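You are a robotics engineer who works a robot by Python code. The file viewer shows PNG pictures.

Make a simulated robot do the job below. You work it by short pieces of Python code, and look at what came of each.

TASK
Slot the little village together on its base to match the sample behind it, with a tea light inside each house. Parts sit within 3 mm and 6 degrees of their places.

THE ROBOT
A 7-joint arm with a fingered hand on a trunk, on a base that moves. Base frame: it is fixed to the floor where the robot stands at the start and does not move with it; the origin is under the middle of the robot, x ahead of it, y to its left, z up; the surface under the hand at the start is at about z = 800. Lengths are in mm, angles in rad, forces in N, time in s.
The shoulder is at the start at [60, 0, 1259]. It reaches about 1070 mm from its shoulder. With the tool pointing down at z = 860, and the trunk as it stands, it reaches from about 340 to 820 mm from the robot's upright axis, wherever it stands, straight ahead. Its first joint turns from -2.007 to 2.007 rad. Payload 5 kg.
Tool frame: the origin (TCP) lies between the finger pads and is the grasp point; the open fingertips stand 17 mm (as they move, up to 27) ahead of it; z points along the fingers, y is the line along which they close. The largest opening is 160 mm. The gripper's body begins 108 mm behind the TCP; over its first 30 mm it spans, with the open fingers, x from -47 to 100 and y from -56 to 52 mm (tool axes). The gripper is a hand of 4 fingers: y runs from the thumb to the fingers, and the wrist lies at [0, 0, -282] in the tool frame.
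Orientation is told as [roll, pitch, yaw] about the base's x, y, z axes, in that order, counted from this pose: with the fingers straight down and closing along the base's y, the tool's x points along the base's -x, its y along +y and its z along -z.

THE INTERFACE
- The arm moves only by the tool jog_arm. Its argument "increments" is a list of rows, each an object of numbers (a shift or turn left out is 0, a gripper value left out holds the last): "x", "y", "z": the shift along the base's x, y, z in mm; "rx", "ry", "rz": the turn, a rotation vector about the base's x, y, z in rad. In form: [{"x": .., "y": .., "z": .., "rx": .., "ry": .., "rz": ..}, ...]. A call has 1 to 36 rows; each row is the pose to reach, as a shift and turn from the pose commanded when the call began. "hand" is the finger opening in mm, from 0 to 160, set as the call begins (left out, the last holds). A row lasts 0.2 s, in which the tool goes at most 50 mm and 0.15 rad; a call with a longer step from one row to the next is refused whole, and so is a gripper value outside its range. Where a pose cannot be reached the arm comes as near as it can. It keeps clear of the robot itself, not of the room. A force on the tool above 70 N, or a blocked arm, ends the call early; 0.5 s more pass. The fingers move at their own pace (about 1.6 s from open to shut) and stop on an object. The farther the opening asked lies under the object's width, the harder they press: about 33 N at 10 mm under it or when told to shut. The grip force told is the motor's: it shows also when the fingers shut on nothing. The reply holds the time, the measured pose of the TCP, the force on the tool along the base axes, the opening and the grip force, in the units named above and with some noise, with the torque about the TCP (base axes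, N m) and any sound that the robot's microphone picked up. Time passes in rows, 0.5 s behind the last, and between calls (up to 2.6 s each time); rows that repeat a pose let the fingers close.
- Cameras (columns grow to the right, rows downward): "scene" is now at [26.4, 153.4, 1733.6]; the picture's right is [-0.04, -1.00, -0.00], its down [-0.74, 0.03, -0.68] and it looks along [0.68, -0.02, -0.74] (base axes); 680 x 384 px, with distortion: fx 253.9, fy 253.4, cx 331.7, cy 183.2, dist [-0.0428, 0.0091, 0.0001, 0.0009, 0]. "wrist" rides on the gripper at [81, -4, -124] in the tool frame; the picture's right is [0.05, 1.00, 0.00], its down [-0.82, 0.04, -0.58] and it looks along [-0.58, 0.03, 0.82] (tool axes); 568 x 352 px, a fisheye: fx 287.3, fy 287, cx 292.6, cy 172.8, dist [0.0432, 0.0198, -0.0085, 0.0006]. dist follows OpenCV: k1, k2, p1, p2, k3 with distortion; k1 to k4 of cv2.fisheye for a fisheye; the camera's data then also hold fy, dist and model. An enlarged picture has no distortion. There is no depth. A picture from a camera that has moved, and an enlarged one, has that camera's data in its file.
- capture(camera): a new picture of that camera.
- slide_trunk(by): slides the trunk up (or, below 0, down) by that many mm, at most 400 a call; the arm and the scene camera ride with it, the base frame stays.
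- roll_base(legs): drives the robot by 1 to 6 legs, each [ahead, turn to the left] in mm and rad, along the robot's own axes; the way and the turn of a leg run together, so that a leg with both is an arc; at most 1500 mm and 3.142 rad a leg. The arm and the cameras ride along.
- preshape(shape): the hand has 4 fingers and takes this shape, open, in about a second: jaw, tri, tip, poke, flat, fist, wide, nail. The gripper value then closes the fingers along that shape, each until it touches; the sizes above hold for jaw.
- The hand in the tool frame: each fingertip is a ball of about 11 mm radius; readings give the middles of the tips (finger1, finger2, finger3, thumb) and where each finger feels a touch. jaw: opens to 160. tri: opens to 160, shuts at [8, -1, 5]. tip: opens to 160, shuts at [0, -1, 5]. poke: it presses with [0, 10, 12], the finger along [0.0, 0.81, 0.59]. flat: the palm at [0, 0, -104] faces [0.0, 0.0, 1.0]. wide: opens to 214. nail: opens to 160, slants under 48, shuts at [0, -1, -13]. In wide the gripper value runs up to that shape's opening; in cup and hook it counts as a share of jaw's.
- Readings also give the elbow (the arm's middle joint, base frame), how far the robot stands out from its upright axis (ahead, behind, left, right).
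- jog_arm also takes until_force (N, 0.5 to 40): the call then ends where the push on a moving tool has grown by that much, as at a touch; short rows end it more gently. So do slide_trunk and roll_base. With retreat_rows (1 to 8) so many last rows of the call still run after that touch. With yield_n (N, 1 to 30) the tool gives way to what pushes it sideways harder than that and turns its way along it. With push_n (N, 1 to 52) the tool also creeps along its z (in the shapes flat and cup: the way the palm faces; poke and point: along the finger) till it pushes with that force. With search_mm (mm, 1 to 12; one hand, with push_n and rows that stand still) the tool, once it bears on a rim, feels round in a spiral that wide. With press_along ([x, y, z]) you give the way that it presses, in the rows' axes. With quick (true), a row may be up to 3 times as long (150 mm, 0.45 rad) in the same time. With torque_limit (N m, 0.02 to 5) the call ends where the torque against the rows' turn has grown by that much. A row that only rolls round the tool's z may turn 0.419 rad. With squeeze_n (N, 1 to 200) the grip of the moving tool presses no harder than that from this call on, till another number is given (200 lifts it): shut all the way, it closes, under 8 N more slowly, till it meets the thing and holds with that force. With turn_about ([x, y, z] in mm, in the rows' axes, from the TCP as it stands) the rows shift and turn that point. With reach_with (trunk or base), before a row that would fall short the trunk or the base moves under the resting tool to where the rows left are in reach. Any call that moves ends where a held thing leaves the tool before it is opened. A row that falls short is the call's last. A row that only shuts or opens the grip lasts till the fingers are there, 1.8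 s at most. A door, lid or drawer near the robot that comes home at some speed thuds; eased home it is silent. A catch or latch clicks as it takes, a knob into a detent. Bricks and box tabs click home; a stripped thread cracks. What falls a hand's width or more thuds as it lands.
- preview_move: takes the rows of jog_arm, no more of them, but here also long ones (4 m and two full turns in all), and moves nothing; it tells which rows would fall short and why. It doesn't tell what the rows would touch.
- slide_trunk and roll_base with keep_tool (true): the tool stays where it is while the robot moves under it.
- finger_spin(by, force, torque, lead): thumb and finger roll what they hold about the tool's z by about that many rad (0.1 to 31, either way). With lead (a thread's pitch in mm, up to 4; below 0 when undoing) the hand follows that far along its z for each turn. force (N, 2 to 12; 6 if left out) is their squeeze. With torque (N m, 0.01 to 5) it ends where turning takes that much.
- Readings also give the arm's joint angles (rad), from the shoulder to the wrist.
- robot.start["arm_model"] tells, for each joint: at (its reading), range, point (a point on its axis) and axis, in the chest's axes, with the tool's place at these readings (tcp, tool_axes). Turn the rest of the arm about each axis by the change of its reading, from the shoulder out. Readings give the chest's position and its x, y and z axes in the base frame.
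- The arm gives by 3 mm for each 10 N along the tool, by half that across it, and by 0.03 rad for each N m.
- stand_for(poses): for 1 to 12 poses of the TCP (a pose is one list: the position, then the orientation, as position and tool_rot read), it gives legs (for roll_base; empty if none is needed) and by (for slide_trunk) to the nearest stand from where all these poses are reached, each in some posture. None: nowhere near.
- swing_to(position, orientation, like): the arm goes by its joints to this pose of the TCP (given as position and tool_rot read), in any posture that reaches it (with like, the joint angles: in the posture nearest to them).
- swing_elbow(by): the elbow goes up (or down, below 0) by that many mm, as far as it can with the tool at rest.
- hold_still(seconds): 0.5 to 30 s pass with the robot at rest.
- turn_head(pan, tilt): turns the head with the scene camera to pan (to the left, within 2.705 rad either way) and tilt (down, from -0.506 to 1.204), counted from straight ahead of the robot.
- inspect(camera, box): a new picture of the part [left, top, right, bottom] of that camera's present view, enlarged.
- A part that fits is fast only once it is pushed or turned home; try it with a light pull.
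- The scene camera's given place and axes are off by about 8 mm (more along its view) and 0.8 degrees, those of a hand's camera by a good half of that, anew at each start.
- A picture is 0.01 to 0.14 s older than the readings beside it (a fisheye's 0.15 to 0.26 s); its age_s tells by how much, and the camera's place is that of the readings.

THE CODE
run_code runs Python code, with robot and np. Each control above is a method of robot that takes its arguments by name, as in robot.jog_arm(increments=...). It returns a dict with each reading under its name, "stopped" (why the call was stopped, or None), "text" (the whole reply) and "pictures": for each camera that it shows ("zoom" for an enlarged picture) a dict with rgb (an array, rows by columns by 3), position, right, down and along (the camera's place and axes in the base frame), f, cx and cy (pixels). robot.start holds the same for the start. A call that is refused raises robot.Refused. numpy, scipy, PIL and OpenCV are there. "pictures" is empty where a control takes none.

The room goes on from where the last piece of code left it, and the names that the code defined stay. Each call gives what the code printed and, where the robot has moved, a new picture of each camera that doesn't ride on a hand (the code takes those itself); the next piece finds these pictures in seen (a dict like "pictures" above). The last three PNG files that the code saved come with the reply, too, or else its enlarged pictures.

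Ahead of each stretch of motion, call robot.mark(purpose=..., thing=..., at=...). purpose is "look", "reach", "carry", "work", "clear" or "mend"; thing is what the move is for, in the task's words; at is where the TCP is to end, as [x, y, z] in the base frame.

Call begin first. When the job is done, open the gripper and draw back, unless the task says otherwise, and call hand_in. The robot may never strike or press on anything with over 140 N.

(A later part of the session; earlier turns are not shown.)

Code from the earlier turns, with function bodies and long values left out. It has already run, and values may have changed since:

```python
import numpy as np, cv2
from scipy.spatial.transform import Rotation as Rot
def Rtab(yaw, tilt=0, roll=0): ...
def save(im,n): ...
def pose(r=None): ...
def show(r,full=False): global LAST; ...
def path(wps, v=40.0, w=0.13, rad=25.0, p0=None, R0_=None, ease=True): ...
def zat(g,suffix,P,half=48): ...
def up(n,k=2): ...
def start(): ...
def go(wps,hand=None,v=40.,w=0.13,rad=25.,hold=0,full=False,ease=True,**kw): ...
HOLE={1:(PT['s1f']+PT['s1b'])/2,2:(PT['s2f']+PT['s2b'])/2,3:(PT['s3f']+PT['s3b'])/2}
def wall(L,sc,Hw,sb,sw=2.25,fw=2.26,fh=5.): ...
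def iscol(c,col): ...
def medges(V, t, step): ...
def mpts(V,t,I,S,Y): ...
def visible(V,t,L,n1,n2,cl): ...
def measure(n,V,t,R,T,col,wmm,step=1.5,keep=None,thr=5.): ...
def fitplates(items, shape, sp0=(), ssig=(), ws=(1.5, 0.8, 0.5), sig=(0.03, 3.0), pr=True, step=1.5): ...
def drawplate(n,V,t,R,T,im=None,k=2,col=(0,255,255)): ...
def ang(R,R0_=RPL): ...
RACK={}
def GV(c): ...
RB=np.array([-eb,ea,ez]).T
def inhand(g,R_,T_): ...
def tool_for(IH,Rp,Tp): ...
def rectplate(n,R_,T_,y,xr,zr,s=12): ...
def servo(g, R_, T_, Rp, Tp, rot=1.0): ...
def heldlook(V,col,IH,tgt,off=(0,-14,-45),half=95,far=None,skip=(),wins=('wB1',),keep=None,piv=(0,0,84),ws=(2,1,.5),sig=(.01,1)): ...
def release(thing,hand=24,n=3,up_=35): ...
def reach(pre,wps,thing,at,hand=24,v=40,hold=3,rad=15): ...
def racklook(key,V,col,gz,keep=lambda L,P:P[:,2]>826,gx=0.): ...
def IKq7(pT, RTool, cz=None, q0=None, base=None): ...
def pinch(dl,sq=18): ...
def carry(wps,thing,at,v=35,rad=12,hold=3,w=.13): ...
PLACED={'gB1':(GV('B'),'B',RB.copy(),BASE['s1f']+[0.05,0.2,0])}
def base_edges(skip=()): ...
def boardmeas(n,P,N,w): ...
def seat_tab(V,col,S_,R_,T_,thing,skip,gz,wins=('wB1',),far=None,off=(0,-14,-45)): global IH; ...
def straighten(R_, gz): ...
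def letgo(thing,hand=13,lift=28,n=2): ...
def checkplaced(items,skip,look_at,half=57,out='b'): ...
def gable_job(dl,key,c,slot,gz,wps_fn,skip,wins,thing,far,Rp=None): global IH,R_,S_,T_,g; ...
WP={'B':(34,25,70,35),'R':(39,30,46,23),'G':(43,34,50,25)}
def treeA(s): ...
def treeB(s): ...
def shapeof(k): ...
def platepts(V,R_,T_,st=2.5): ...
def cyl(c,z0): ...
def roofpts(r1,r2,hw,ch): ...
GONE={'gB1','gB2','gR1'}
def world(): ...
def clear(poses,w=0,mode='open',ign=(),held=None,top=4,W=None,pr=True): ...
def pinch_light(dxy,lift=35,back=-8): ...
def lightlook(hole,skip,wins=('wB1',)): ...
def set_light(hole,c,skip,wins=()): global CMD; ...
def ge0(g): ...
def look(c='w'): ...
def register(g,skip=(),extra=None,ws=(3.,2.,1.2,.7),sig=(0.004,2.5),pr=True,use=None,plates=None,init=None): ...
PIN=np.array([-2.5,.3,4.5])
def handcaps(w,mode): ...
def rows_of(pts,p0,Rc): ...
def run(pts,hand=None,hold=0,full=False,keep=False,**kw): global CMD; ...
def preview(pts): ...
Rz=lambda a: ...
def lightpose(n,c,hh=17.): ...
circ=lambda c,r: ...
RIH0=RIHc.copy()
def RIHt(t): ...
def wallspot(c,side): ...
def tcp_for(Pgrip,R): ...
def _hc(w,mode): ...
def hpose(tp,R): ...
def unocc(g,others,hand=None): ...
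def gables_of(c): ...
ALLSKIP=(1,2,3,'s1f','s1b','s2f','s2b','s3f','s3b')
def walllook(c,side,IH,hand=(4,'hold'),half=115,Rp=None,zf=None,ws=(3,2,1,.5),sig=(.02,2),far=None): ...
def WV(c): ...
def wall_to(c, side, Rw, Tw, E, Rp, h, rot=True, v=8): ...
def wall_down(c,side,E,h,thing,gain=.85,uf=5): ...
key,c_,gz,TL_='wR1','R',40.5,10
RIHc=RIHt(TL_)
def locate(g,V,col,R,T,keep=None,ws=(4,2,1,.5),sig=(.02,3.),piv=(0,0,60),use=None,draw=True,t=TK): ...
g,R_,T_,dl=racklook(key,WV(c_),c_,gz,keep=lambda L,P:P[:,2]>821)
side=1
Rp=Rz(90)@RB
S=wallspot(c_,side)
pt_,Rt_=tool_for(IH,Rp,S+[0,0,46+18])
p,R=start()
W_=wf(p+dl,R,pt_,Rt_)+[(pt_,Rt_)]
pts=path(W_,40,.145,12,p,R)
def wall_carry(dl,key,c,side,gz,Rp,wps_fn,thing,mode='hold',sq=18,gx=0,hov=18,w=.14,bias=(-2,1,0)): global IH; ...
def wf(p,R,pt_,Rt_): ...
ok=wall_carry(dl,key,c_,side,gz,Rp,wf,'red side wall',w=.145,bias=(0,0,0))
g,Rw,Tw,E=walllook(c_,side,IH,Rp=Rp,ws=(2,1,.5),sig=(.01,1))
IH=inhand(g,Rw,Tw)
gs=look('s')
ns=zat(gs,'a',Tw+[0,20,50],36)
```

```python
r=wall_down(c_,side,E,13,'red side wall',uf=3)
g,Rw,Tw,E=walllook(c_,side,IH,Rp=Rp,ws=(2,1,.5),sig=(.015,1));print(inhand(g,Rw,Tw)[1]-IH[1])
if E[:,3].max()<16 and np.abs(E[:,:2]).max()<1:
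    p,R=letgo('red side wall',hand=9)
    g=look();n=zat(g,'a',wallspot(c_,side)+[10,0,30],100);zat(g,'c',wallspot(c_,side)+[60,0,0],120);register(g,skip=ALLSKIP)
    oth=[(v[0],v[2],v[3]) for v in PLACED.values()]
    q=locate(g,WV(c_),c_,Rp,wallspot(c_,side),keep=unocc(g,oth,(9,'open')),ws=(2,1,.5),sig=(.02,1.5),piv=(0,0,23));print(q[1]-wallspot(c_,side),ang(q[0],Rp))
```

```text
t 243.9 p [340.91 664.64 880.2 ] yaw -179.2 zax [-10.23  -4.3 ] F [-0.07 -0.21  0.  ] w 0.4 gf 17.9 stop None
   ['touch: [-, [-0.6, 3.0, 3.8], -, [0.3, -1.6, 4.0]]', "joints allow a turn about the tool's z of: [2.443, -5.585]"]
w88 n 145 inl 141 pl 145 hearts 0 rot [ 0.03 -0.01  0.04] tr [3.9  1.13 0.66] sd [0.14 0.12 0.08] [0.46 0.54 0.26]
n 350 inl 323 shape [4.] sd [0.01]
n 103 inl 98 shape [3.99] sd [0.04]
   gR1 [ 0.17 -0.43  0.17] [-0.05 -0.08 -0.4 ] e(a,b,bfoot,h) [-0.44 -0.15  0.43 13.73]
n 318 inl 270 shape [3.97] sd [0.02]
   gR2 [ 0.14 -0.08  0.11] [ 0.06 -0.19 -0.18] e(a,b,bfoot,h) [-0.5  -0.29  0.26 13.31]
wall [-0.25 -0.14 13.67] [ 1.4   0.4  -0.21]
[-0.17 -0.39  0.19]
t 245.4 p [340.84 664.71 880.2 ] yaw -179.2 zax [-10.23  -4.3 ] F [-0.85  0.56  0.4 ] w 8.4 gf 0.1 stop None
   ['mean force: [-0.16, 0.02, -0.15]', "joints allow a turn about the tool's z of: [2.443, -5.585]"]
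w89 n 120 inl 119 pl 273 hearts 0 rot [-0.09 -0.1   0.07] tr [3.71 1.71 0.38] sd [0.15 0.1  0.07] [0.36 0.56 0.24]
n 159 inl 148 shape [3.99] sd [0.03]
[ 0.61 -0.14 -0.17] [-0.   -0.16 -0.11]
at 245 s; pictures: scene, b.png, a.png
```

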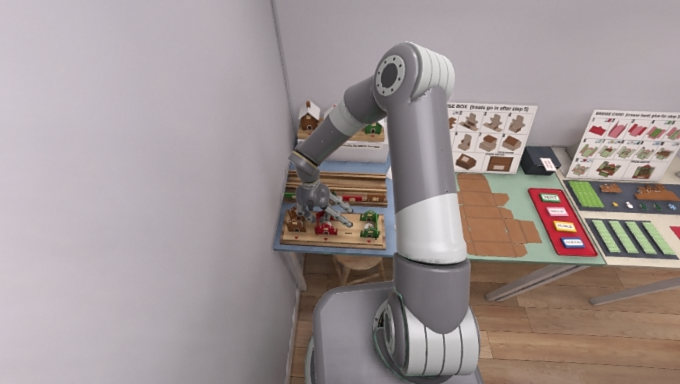

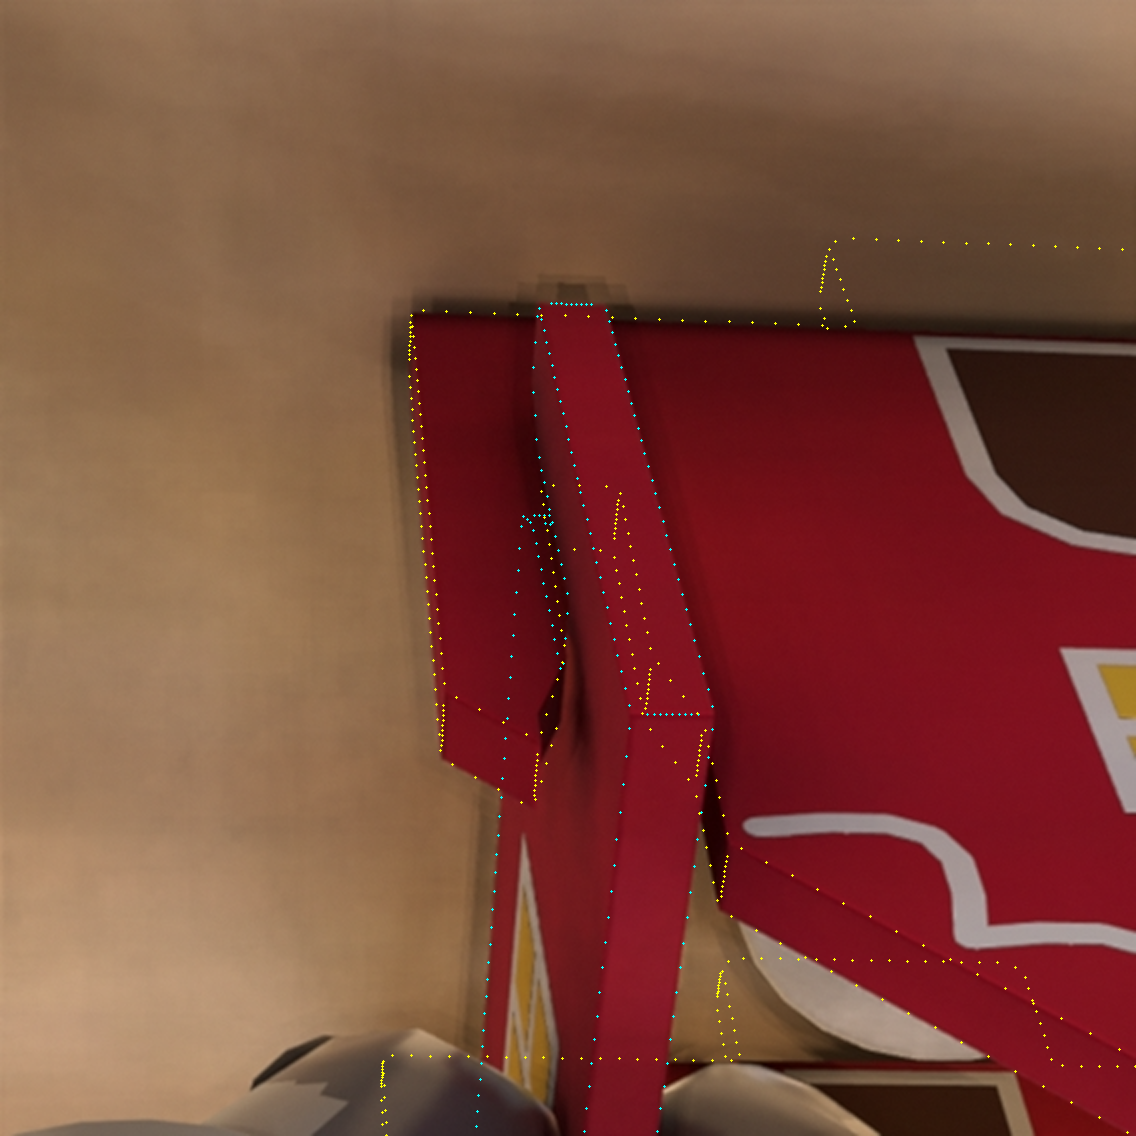

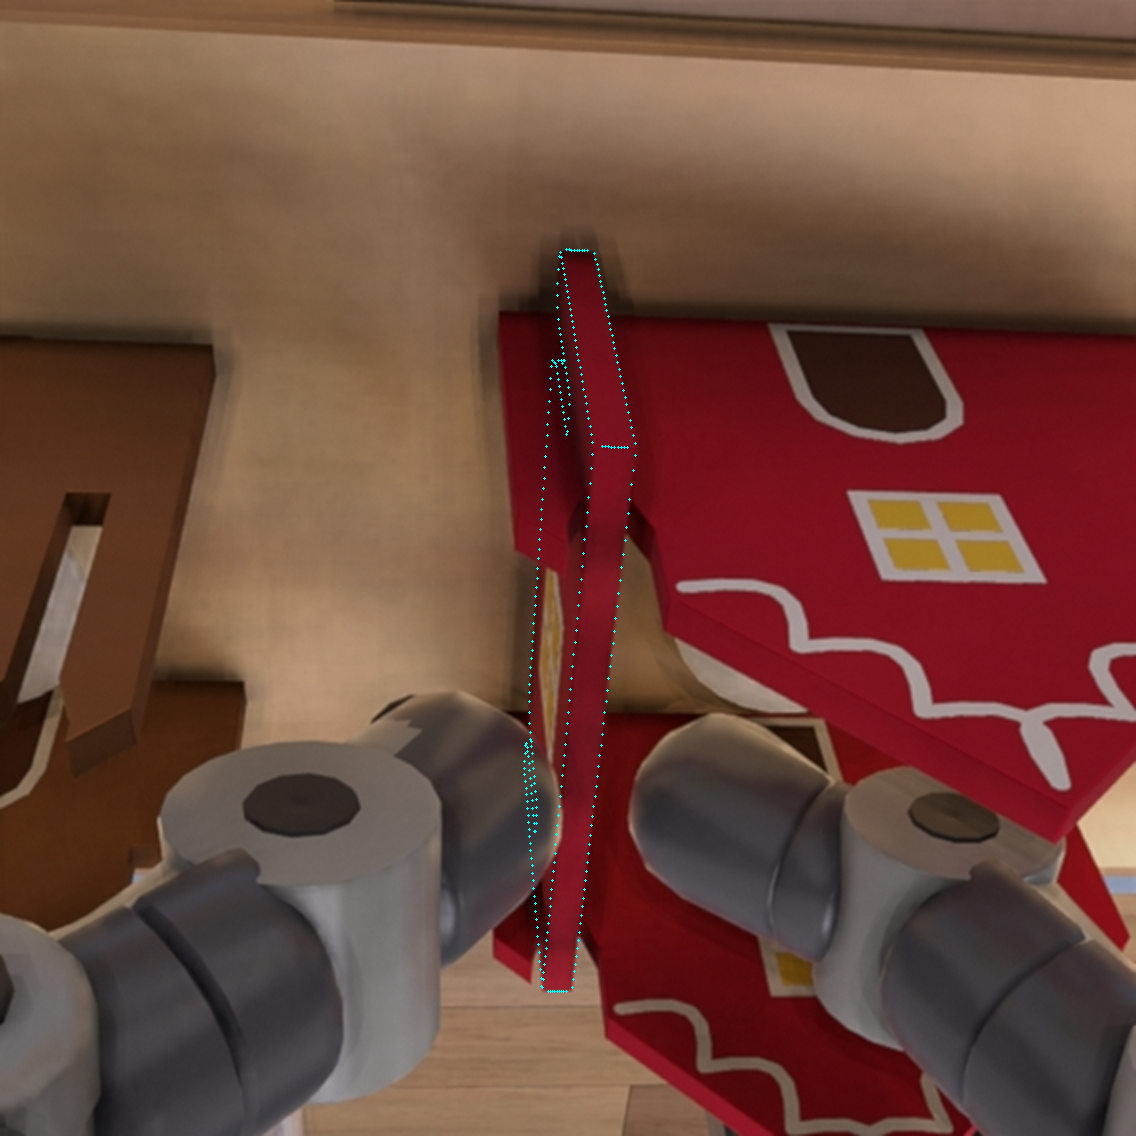

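```python
print('grip was',IH[0].T@(PIN-IH[1]))
PLACED[key]=(WV(c_),c_,Rp,wallspot(c_,side))
p,R=start()
run([(p+[0,0,z],R) for z in(4,16,36)],hand=9,keep=True)
key,c_,gz='wR2','R',41.5
RIHc=RIH0;RACK[key]=(Rz(180)@RACK[key][0],RACK[key][1])
R_,T_=RACK[key];IH=(RIHc,PIN*[1,.3,1]-RIHc@[0,0,gz]);tp,_=tool_for(IH,R_,T_);tR=Rtab(-90,0,-4.4)
p,R=start()
wps=[(p+[0,-3,32],R),(np.array([420,585,950.]),Rtab(-125,4,-4.4)),(tp+[0,0,85],tR),(tp+[0,0,62],tR)]
pts=path(wps,10,.05,15,p,R);m=clear([hpose(*q) for q in pts[2:]],9,'open')
r=None
if m>5:
    r=reach(None,wps,'red side wall',tp,hand=9,hold=0)
if r is not None and not r['stopped']:
    r=robot.preshape(shape='jaw');CMD=None;show(r,True)
    r=go([(tp+[0,0,32],tR)],hand=20,v=6,ease=False,hold=4,full=True)
    g,R_,T_,dl=racklook(key,WV(c_),c_,gz,keep=lambda L,P:P[:,2]>821)
```

```text
grip was [-0.4  -0.87 40.82]
t 246.5 p [340.82 665.98 914.3 ] yaw -179.2 zax [-10.23  -4.18] F [ 0.22 -0.35  0.  ] w 9.1 gf 0.1 stop None
   ["joints allow a turn about the tool's z of: [2.618, -5.585]"]
  clr [('PgR1', 21.7, [0, 15, 6], 0), ('PgR2', 22.2, [0, -16, 4], 12), ('PgB1', 34.7, [0, -16, 4], 0), ('PgB2', 38.5, [0, -16, 4], 0)]
t 250.0 p [464.78 536.6  912.3 ] yaw -90.1 zax [ 4.18 -0.  ] F [-0.5   0.35  0.  ] w 9.3 gf 0.1 stop None
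   ["joints allow a turn about the tool's z of: [4.189, -3.84]"]
   tips [[30.0, 122.3, -12.5], [0.4, 13.5, 6.1], [-30.0, 124.9, -15.6], [-0.5, -17.1, 4.1]] q [0.56, 0.885, 0.735, 1.972, -1.26, 0.747, 0.848] elbow [ 263.7   338.68 1480.2 ] chestz 1260.3
t 250.9 p [464.79 536.32 912.5 ] yaw -90.1 zax [ 4.29 -0.  ] F [-0.21 -0.21  1.3 ] w 159.8 gf 0.1 stop None
   tips [[30.5, 88.5, 9.2], [-0.1, 88.9, 6.9], [-29.6, 90.9, 5.8], [0.8, -87.0, 6.3]] q [0.56, 0.883, 0.735, 1.974, -1.26, 0.745, 0.852] elbow [ 263.15  337.55 1486.2 ] chestz 1260.3
t 253.4 p [465.18 539.85 880.2 ] yaw -90.1 zax [ 4.29 -0.  ] F [-0.63 -0.5   0.6 ] w 25.2 gf 8.0 stop None
   ['mean force: [0.1, -0.07, -0.04]', "joints allow a turn about the tool's z of: [4.014, -3.84]"]
   tips [[30.2, 20.7, 6.9], [0.5, 20.8, 6.2], [-30.0, 21.5, 7.6], [-0.5, -27.4, 3.9]] q [0.51, 0.941, 0.675, 1.95, -1.304, 0.696, 0.915] elbow [ 283.59  345.51 1463.1 ] chestz 1260.3
n 179 inl 171 shape [4.] sd [0.02]
w90 rack shift [-0.84 -1.42  0.38] [  0.07  -0.29 179.8 ] move [ -2.06  -3.66 -30.7 ]
at 253 s; pictures: scene, a.png
```

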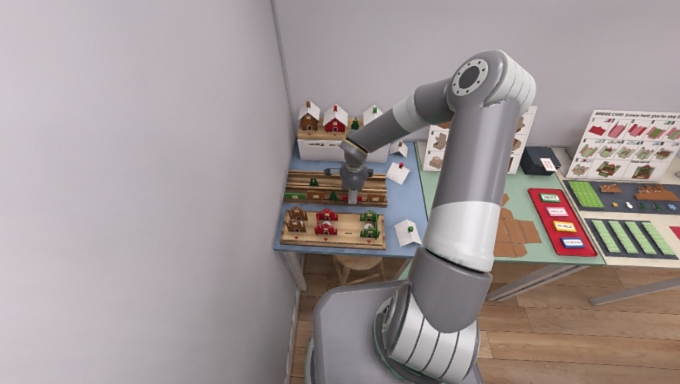

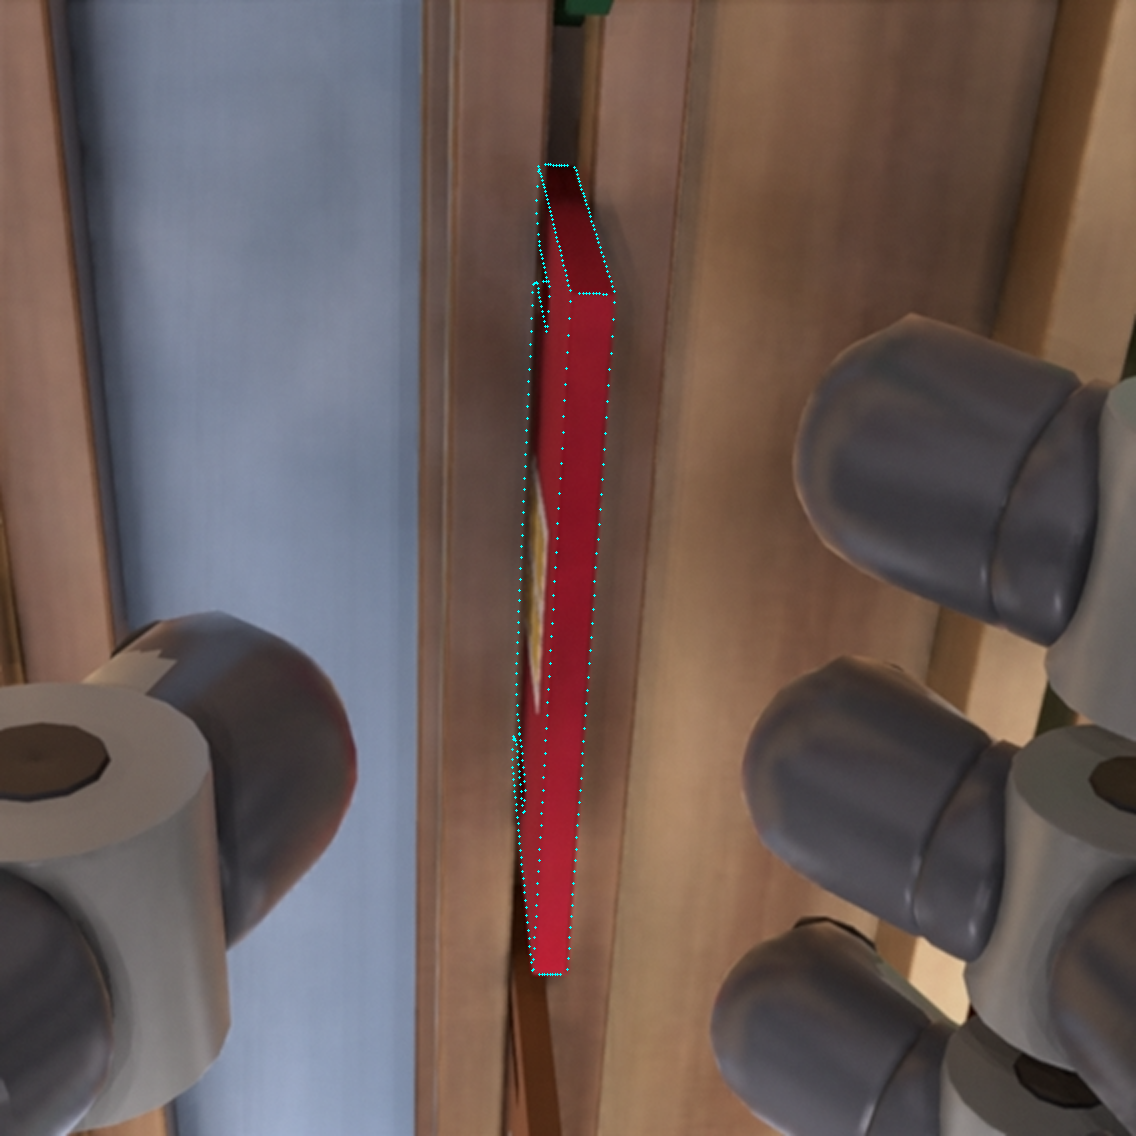

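```python
side=-1;Rp=Rz(90)@RB
def wf(p,R,pt_,Rt_): return [(p+[0,0,44],R),(p+[-6,0,80],R),(np.array([405,570,962.]),Rtab(-135,0,-4.4)),(pt_+[6,-4,30],Rtab(-174,0,-4.4)),(pt_+[0,0,14],Rt_)]
ok=wall_carry(dl+[-.5,0,0],key,c_,side,gz,Rp,wf,'red side wall',mode='jaw',bias=(-4,0,0));print(ok)
if ok: g,Rw,Tw,E=walllook(c_,side,IH,hand=(4,'jaw'),Rp=Rp,ws=(4,2,1,.5),sig=(.03,2));IH=inhand(g,Rw,Tw);print('grip',IH[0].T@(PIN-IH[1]))
```

```text
clr [('PgR1', 5.9, 'held', 54), ('PgR2', 5.9, 'held', 54), ('wB2', 15.5, [-30, 12, 6], 0), ('rail1', 18.7, 'held', 0)]
first rows [(np.float64(22.3), np.float64(0.0)), (np.float64(56.2), np.float64(0.0)), (np.float64(81.5), np.float64(2.3))] 15
t 255.4 p [462.93 538.85 848.6 ] yaw -90.1 zax [ 4.29 -0.01] F [-0.28 -0.14  0.1 ] w 19.7 gf 0.0 stop None
   ["joints allow a turn about the tool's z of: [4.014, -4.014]"]
t 256.9 p [463.28 538.49 848.5 ] yaw -90.1 zax [ 4.29 -0.  ] F [ 1.56 -0.13  0.6 ] w 0.3 gf 17.9 stop None
   ['mean force: [0.36, -0.21, 0.23]', 'touch: [[30.6, 1.2, 6.3], [0.1, 0.9, 5.7], [-30.0, 1.4, 5.9], [0.4, -3.1, 3.7]]', "joints allow a turn about the tool's z of: [4.014, -4.014]"]
['touch: [[30.6, 1.2, 6.3], [0.1, 0.9, 5.7], [-30.0, 1.4, 5.9], [0.4, -3.1, 3.7]]']
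t 260.7 p [340.84 599.51 931.9 ] yaw -179.6 zax [-0.54 -4.41] F [ 0.43 -0.7  -0.1 ] w 0.6 gf 18.0 stop None
   ['mean force: [0.34, 0.08, -0.22]', 'touch: [[29.3, 2.1, 4.7], [0.1, 0.4, 5.1], [-30.7, 1.0, 4.2], [-0.1, -3.9, 3.4]]', "joints allow a turn about the tool's z of: [2.618, -5.76]"]
   tips [[29.8, 10.2, 6.5], [0.7, 9.4, 6.5], [-30.8, 8.6, 6.1], [-0.5, -12.1, 2.6]] q [0.213, 0.661, 0.567, 2.196, -0.99, 0.654, 2.562] elbow [ 225.29  445.98 1548.  ] chestz 1260.3
True
w91 n 186 inl 186 pl 58 hearts 0 rot [ 0.02 -0.11 -0.  ] tr [3.96 0.82 0.79] sd [0.2  0.17 0.11] [0.89 0.98 0.43]
n 340 inl 321 shape [4.] sd [0.02]
n 83 inl 66 shape [3.97] sd [0.05]
   gR1 [ 0.26 -0.69 -0.16] [-0.14 -0.09 -0.12] e(a,b,bfoot,h) [-1.79  1.93  2.4  65.89]
n 465 inl 437 shape [3.95] sd [0.02]
   gR2 [ 0.02 -0.18  0.1 ] [ 0.13 -0.12 -0.3 ] e(a,b,bfoot,h) [-1.7   1.5   1.89 65.36]
wall [-1.62  1.48 65.61] [ 1.05  0.4  -0.44]
grip [ 1.11 -1.26 40.83]
at 261 s; pictures: scene, a.png, b.png
```

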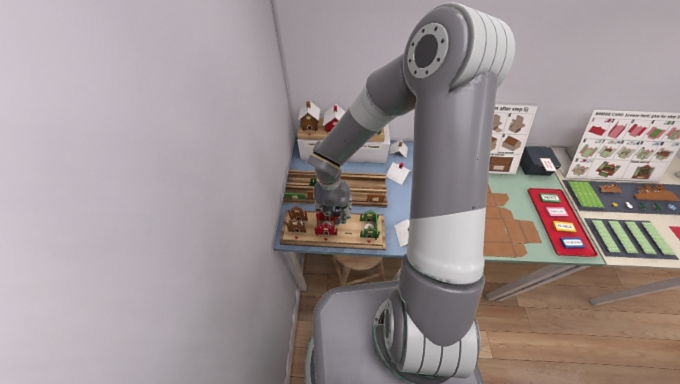

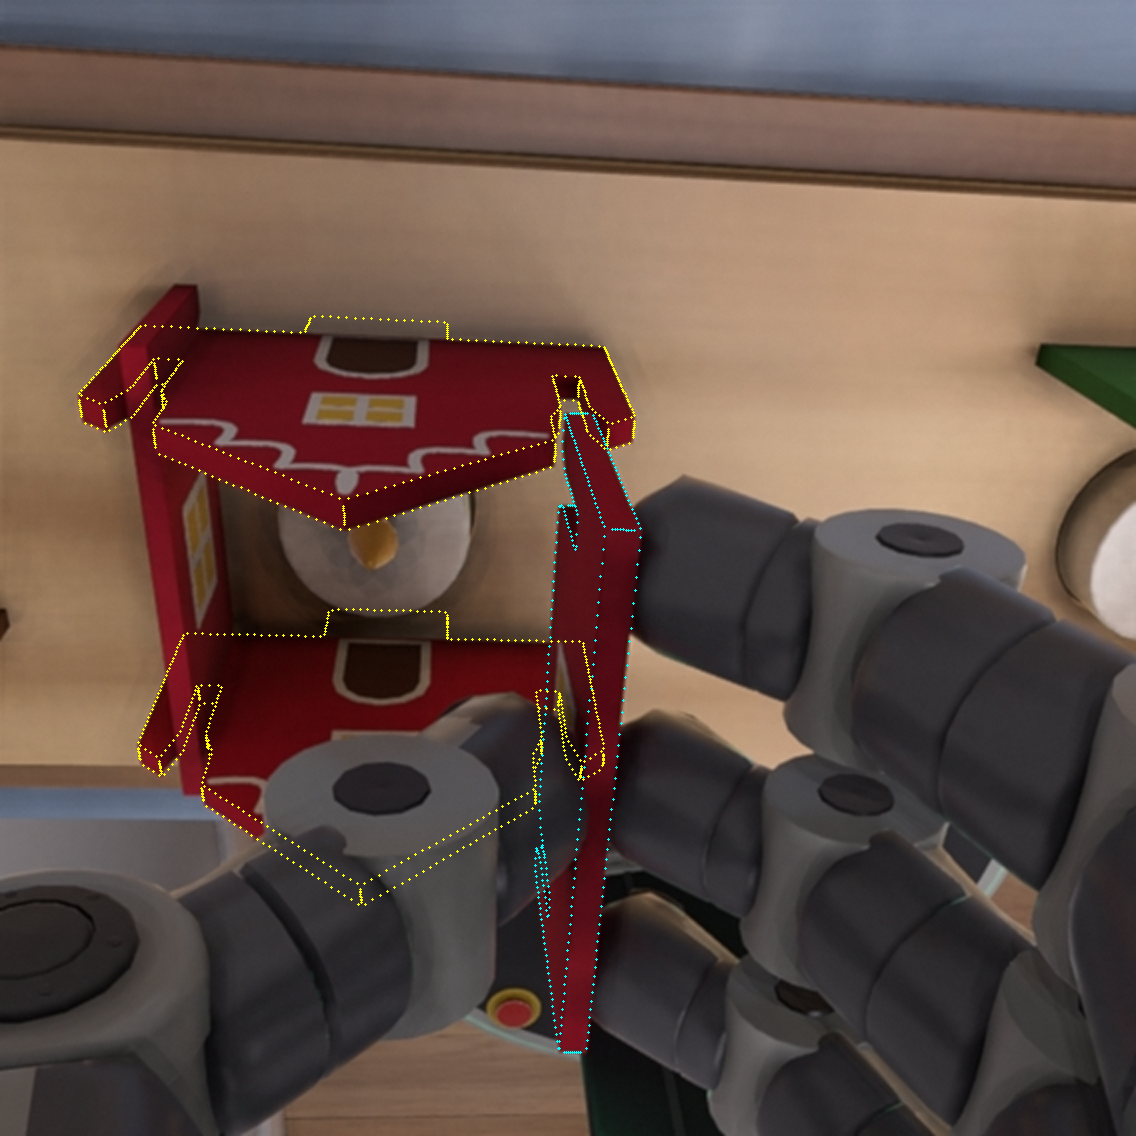

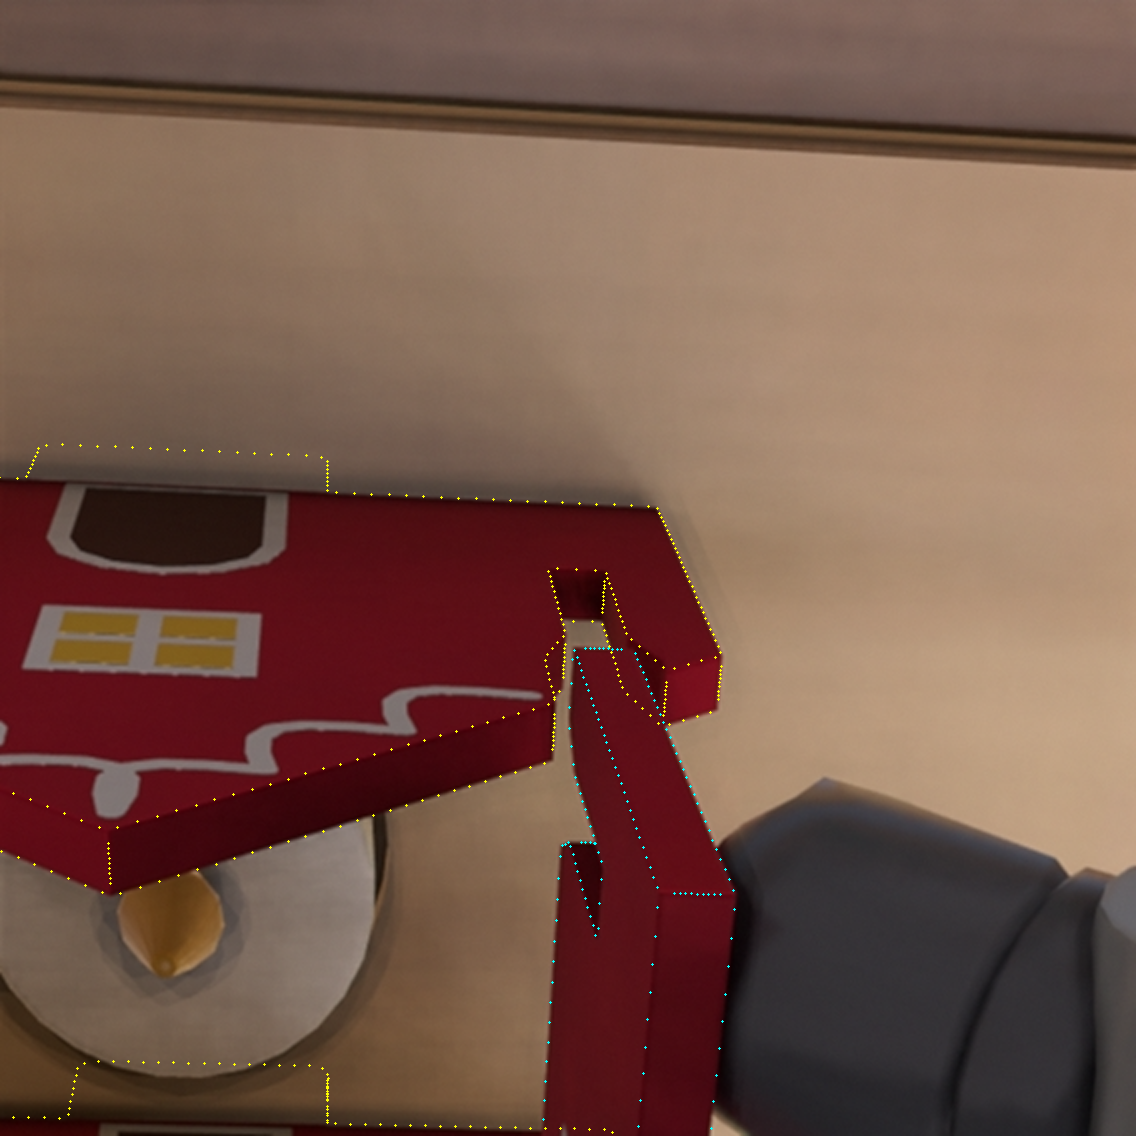

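```python
def wall_finish(c,side,Rp,thing,hend,hand=(4,'jaw'),op=9,uf=3):
    global g,Rw,Tw,E,IH
    wall_to(c,side,Rw,Tw,E,Rp,WP[c][3]+7)
    g,Rw,Tw,E=walllook(c,side,IH,hand=hand,Rp=Rp,ws=(2,1,.5),sig=(.012,1));IH=inhand(g,Rw,Tw)
    if np.abs(E[:,:3]).max()>2.6 or np.abs(ang(Rw,Rp)).max()>2: print('not lined up');return False
    r=wall_down(c,side,E,hend,thing,uf=uf)
    g,Rw,Tw,E=walllook(c,side,IH,hand=hand,Rp=Rp,ws=(2,1,.5),sig=(.015,1));print(inhand(g,Rw,Tw)[1]-IH[1])
    if not(E[:,3].max()<WP[c][3]-3.5 and np.abs(E[:,:2]).max()<1.2): print('not engaged');return False
    letgo(thing,hand=op);return wall_seen(c,side,Rp,(op,'jaw' if hand[1]=='jaw' else 'open'))
def wall_seen(c,side,Rp,hand):
    S=wallspot(c,side);p,R=pose();d=R[:,0]*[1,1,0]
    g=look();n=zat(g,'a',S+10*d+[0,0,WP[c][2]*.6],110);zat(g,'c',S+60*d,120);register(g,skip=ALLSKIP)
    oth=[(v[0],v[2],v[3]) for v in PLACED.values()]
    q=locate(g,WV(c),c,Rp,S,keep=unocc(g,oth,hand),ws=(2,1,.5),sig=(.02,1.5),piv=(0,0,23));print('rests',q[1]-S,ang(q[0],Rp));return np.abs(q[1]-S).max()<1.2
ok=wall_finish(c_,side,Rp,'red side wall',17.2);print(ok)
```

```text
t 262.4 p [342.05 598.75 894.9 ] yaw -179.7 zax [ 0.02 -5.43] F [-0.35 -0.22 -0.2 ] w 0.3 gf 17.8 stop None
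   ['mean force: [0.08, -0.27, 0.07]', 'touch: [[30.9, 1.0, 4.2], [0.1, 1.4, 4.5], [-30.2, 1.0, 5.6], [-0.2, -3.3, 4.1]]', "joints allow a turn about the tool's z of: [2.443, -5.76]"]
w92 n 186 inl 185 pl 5 hearts 0 rot [-0.01 -0.03  0.11] tr [5.34 0.96 1.12] sd [0.2  0.17 0.09] [0.72 0.82 0.2 ]
n 348 inl 331 shape [4.01] sd [0.01]
n 58 inl 56 shape [3.99] sd [0.05]
   gR1 [ 0.05  0.45 -0.01] [-0.01  0.13 -0.21] e(a,b,bfoot,h) [ 1.65  0.16  0.22 28.53]
n 261 inl 256 shape [3.94] sd [0.02]
   gR2 [-0.    0.79  0.41] [ 0.12 -0.01 -0.38] e(a,b,bfoot,h) [ 1.59  0.25  0.26 29.05]
wall [ 1.65  0.61 28.97] [ 0.15 -0.83 -0.02]
t 264.5 p [340.99 598.67 882.5 ] yaw -179.7 zax [ 0.02 -5.43] F [-0.42 -0.71  2.6 ] w 0.3 gf 18.1 stop None
   ['touch: [[30.3, 2.1, 6.8], [0.4, 1.6, 5.0], [-30.5, 1.1, 6.9], [0.1, -2.4, 4.6]]', "joints allow a turn about the tool's z of: [2.443, -5.76]"]
w93 n 165 inl 165 pl 0 hearts 0 rot [ 0.02 -0.01  0.13] tr [6.21 1.66 2.29] sd [0.2  0.17 0.1 ] [0.69 0.79 0.22]
n 313 inl 301 shape [3.98] sd [0.02]
n 103 inl 96 shape [3.98] sd [0.04]
   gR1 [0.12 0.37 0.13] [ 0.02  0.03 -0.45] e(a,b,bfoot,h) [ 0.42 -0.28  0.23 17.46]
n 298 inl 289 shape [3.94] sd [0.02]
   gR2 [-0.06  0.84  0.76] [ 0.27  0.18 -0.53] e(a,b,bfoot,h) [ 0.33 -0.21  0.22 17.74]
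wall [ 0.32  0.54 17.97] [ 1.29 -0.74  0.02]
[-0.07 -0.69 -0.02]
t 265.8 p [340.   598.66 881.9 ] yaw -179.7 zax [ 0.02 -5.43] F [ 0.07 -0.07 -0.1 ] w 9.0 gf 0.2 stop None
   ['mean force: [-0.46, -0.23, 0.85]', "joints allow a turn about the tool's z of: [2.443, -5.76]"]
w94 n 161 inl 161 pl 255 hearts 0 rot [0.03 0.01 0.04] tr [5.51 0.08 0.81] sd [0.17 0.13 0.08] [0.47 0.66 0.18]
n 155 inl 144 shape [3.96] sd [0.03]
rests [-0.3  -0.42 -0.02] [-0.02  0.27  0.05]
True
at 266 s; pictures: scene, b.png, a.png
```

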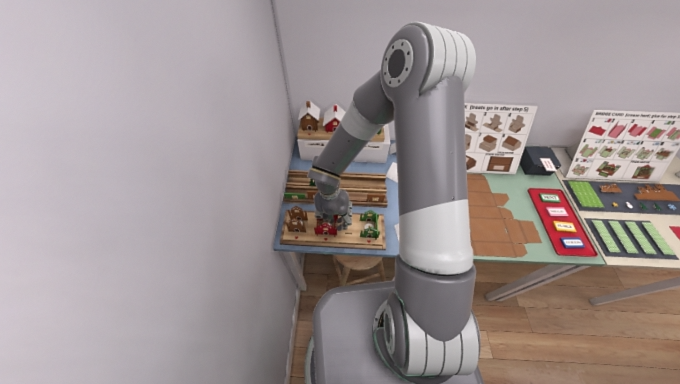

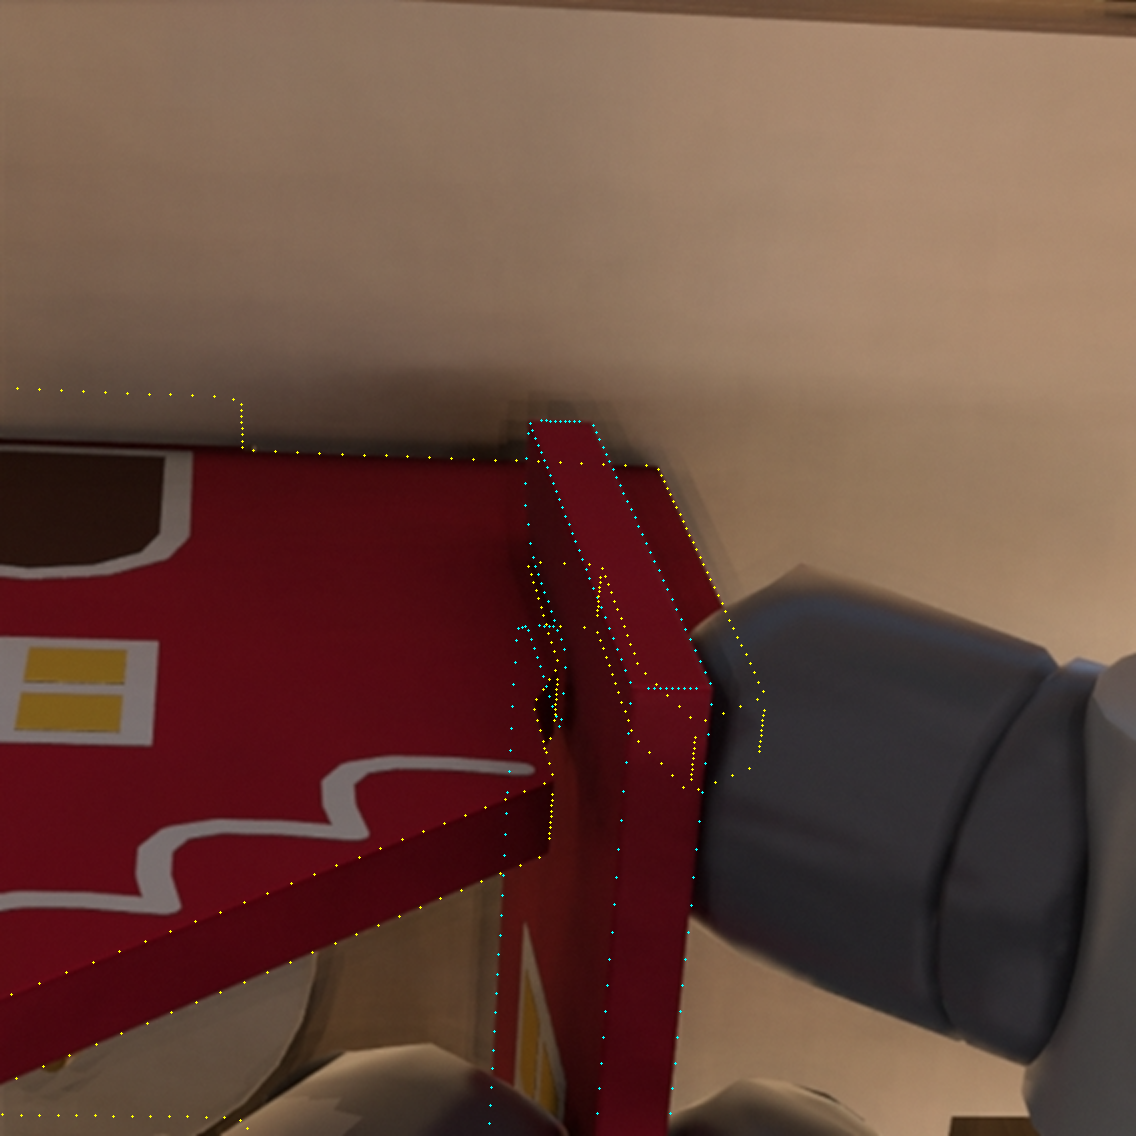

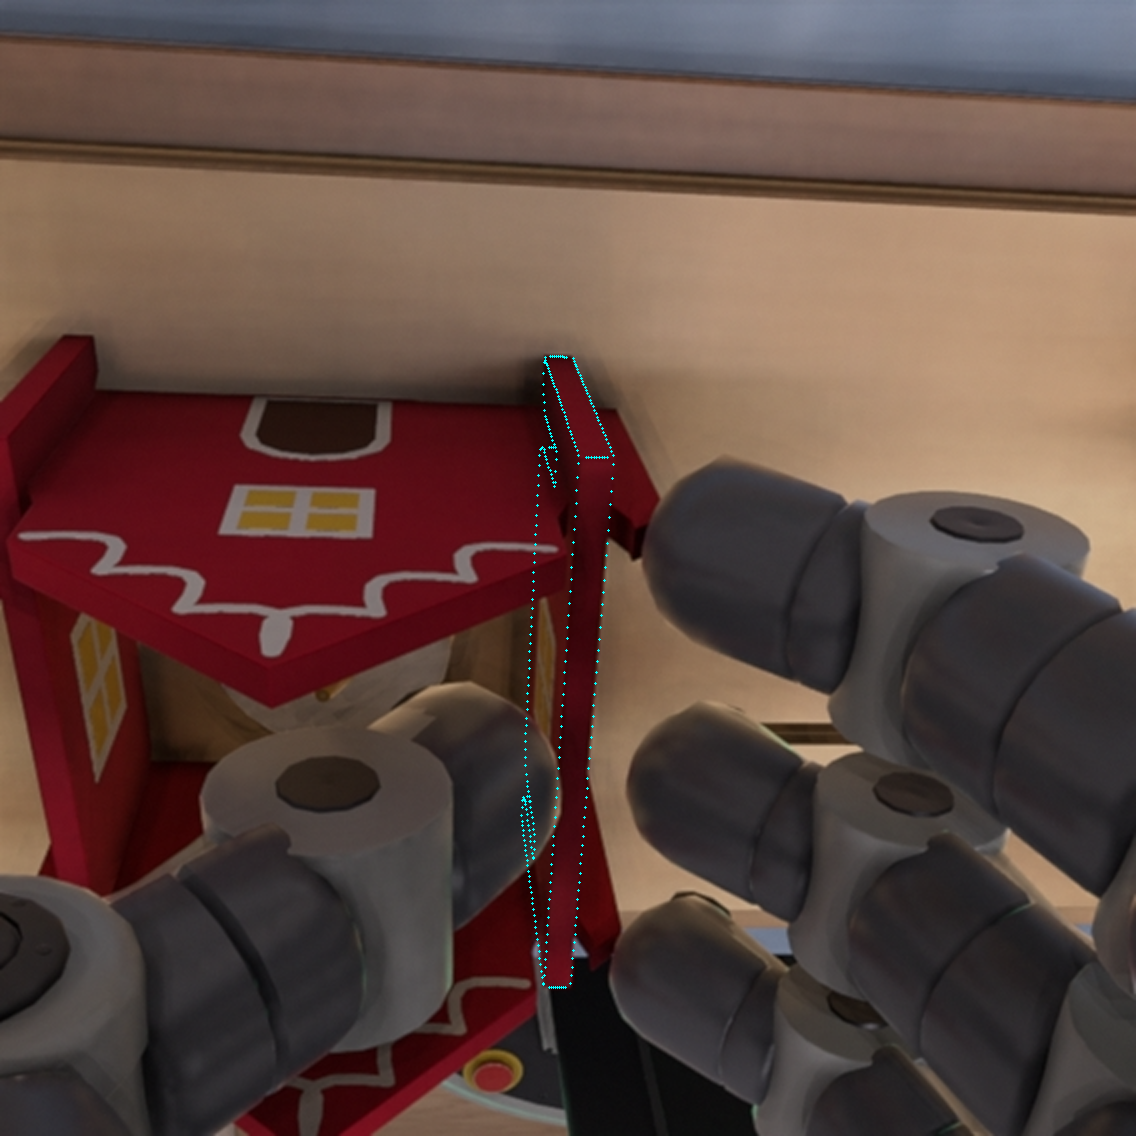

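```python
PLACED[key]=(WV(c_),c_,Rp,wallspot(c_,side))
def next_wall(k,yaw,tilt,wf_,thing,depth=4.8,gx=0,lift=(4,16,34),op=9):
    global key,c_,gz,RIHc,g,R_,T_,dl,IH
    p,R=start();run([(p+[0,0,z],R) for z in lift],hand=op,keep=True)
    key,c_=k,k[1];gz=WP[c_][2]-depth;RIHc=RIHt(tilt)
    R_,T_=RACK[key]
    if (yaw<0)!=(R_[1,0]>0): R_=Rz(180)@R_;RACK[key]=(R_,T_)
    IH=(RIHc,PIN*[1,.3,1]-RIHc@[gx,0,gz]);tp,_=tool_for(IH,R_,T_);tR=Rtab(yaw,tilt,-4.4)
    p,R=start();wps=wf_(p,R,tp,tR)+[(tp+[0,0,32],tR)]
    pts=path(wps,10,.033,15,p,R);m=clear([hpose(*q) for q in pts[2:]],20,'jaw')
    if m<4: return False
    r=reach(None,wps,thing,tp,hand=20)
    if r is None or r['stopped'] or 'out of reach' in r['text']: return False
    g,R_,T_,dl=racklook(key,WV(c_),c_,gz,keep=lambda L,P:P[:,2]>821,gx=gx);return True
ok=next_wall('wB2',-90,0,lambda p,R,tp,tR:[(p+[0,-3,26],R),(np.array([410,530,944.]),Rtab(-130,0,-4.4)),(tp+[-4,6,66],tR),(tp+[0,0,50],tR)],'brown side wall');print(ok)
if ok: checkplaced([(k,PLACED[k][0],'R',PLACED[k][2],PLACED[k][3]) for k in('wR1','wR2','gR1','gR2')],ALLSKIP,HOLE[2]+[0,0,40],40)
```

```text
t 267.0 p [341.62 598.74 918.2 ] yaw -179.7 zax [ 0.02 -5.43] F [-0.57  0.14  0.6 ] w 9.1 gf 0.1 stop None
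   ["joints allow a turn about the tool's z of: [2.443, -5.76]"]
  clr [('wB2', 19.7, [0, -22, 4], 54), ('PgR1', 20.6, [0, -22, 4], 0), ('PgR2', 26.5, [0, -22, 4], 0), ('PgG1', 36.3, [-30, 20, 6], 25)]
t 270.6 p [466.61 448.58 903.1 ] yaw -89.7 zax [4.29 0.03] F [ 0.14  0.28 -0.6 ] w 17.9 gf 0.0 stop None
   ['mean force: [-0.04, -0.02, -0.18]', "joints allow a turn about the tool's z of: [4.363, -3.665]"]
   tips [[30.3, 20.8, 5.6], [0.1, 20.0, 7.0], [-30.0, 19.7, 7.0], [-0.3, -22.5, 5.1]] q [0.728, 0.88, 0.71, 1.998, -1.255, 0.696, 0.696] elbow [ 244.06  288.87 1483.7 ] chestz 1260.9
n 219 inl 213 shape [4.03] sd [0.02]
w95 rack shift [ 1.47 -0.14  0.05] [  0.04  -0.33 179.83] move [ -2.29  -5.44 -31.54]
True
n 216 inl 203 shape [4.] sd [0.03]
wR1 [ 0.34 -0.02  0.15] [-0.13 -0.1  -0.03]
n 270 inl 228 shape [4.02] sd [0.03]
wR2 [-0.07  0.52  0.14] [ 0.45 -0.16  0.34]
n 364 inl 322 shape [3.98] sd [0.04]
gR1 [0.09 0.48 0.07] [ 0.1  -0.   -0.48]
n 347 inl 304 shape [4.01] sd [0.04]
gR2 [ 0.02  0.79 -0.14] [ 0.03 -0.03 -0.24]
at 271 s; pictures: scene, a.png, b.png
```

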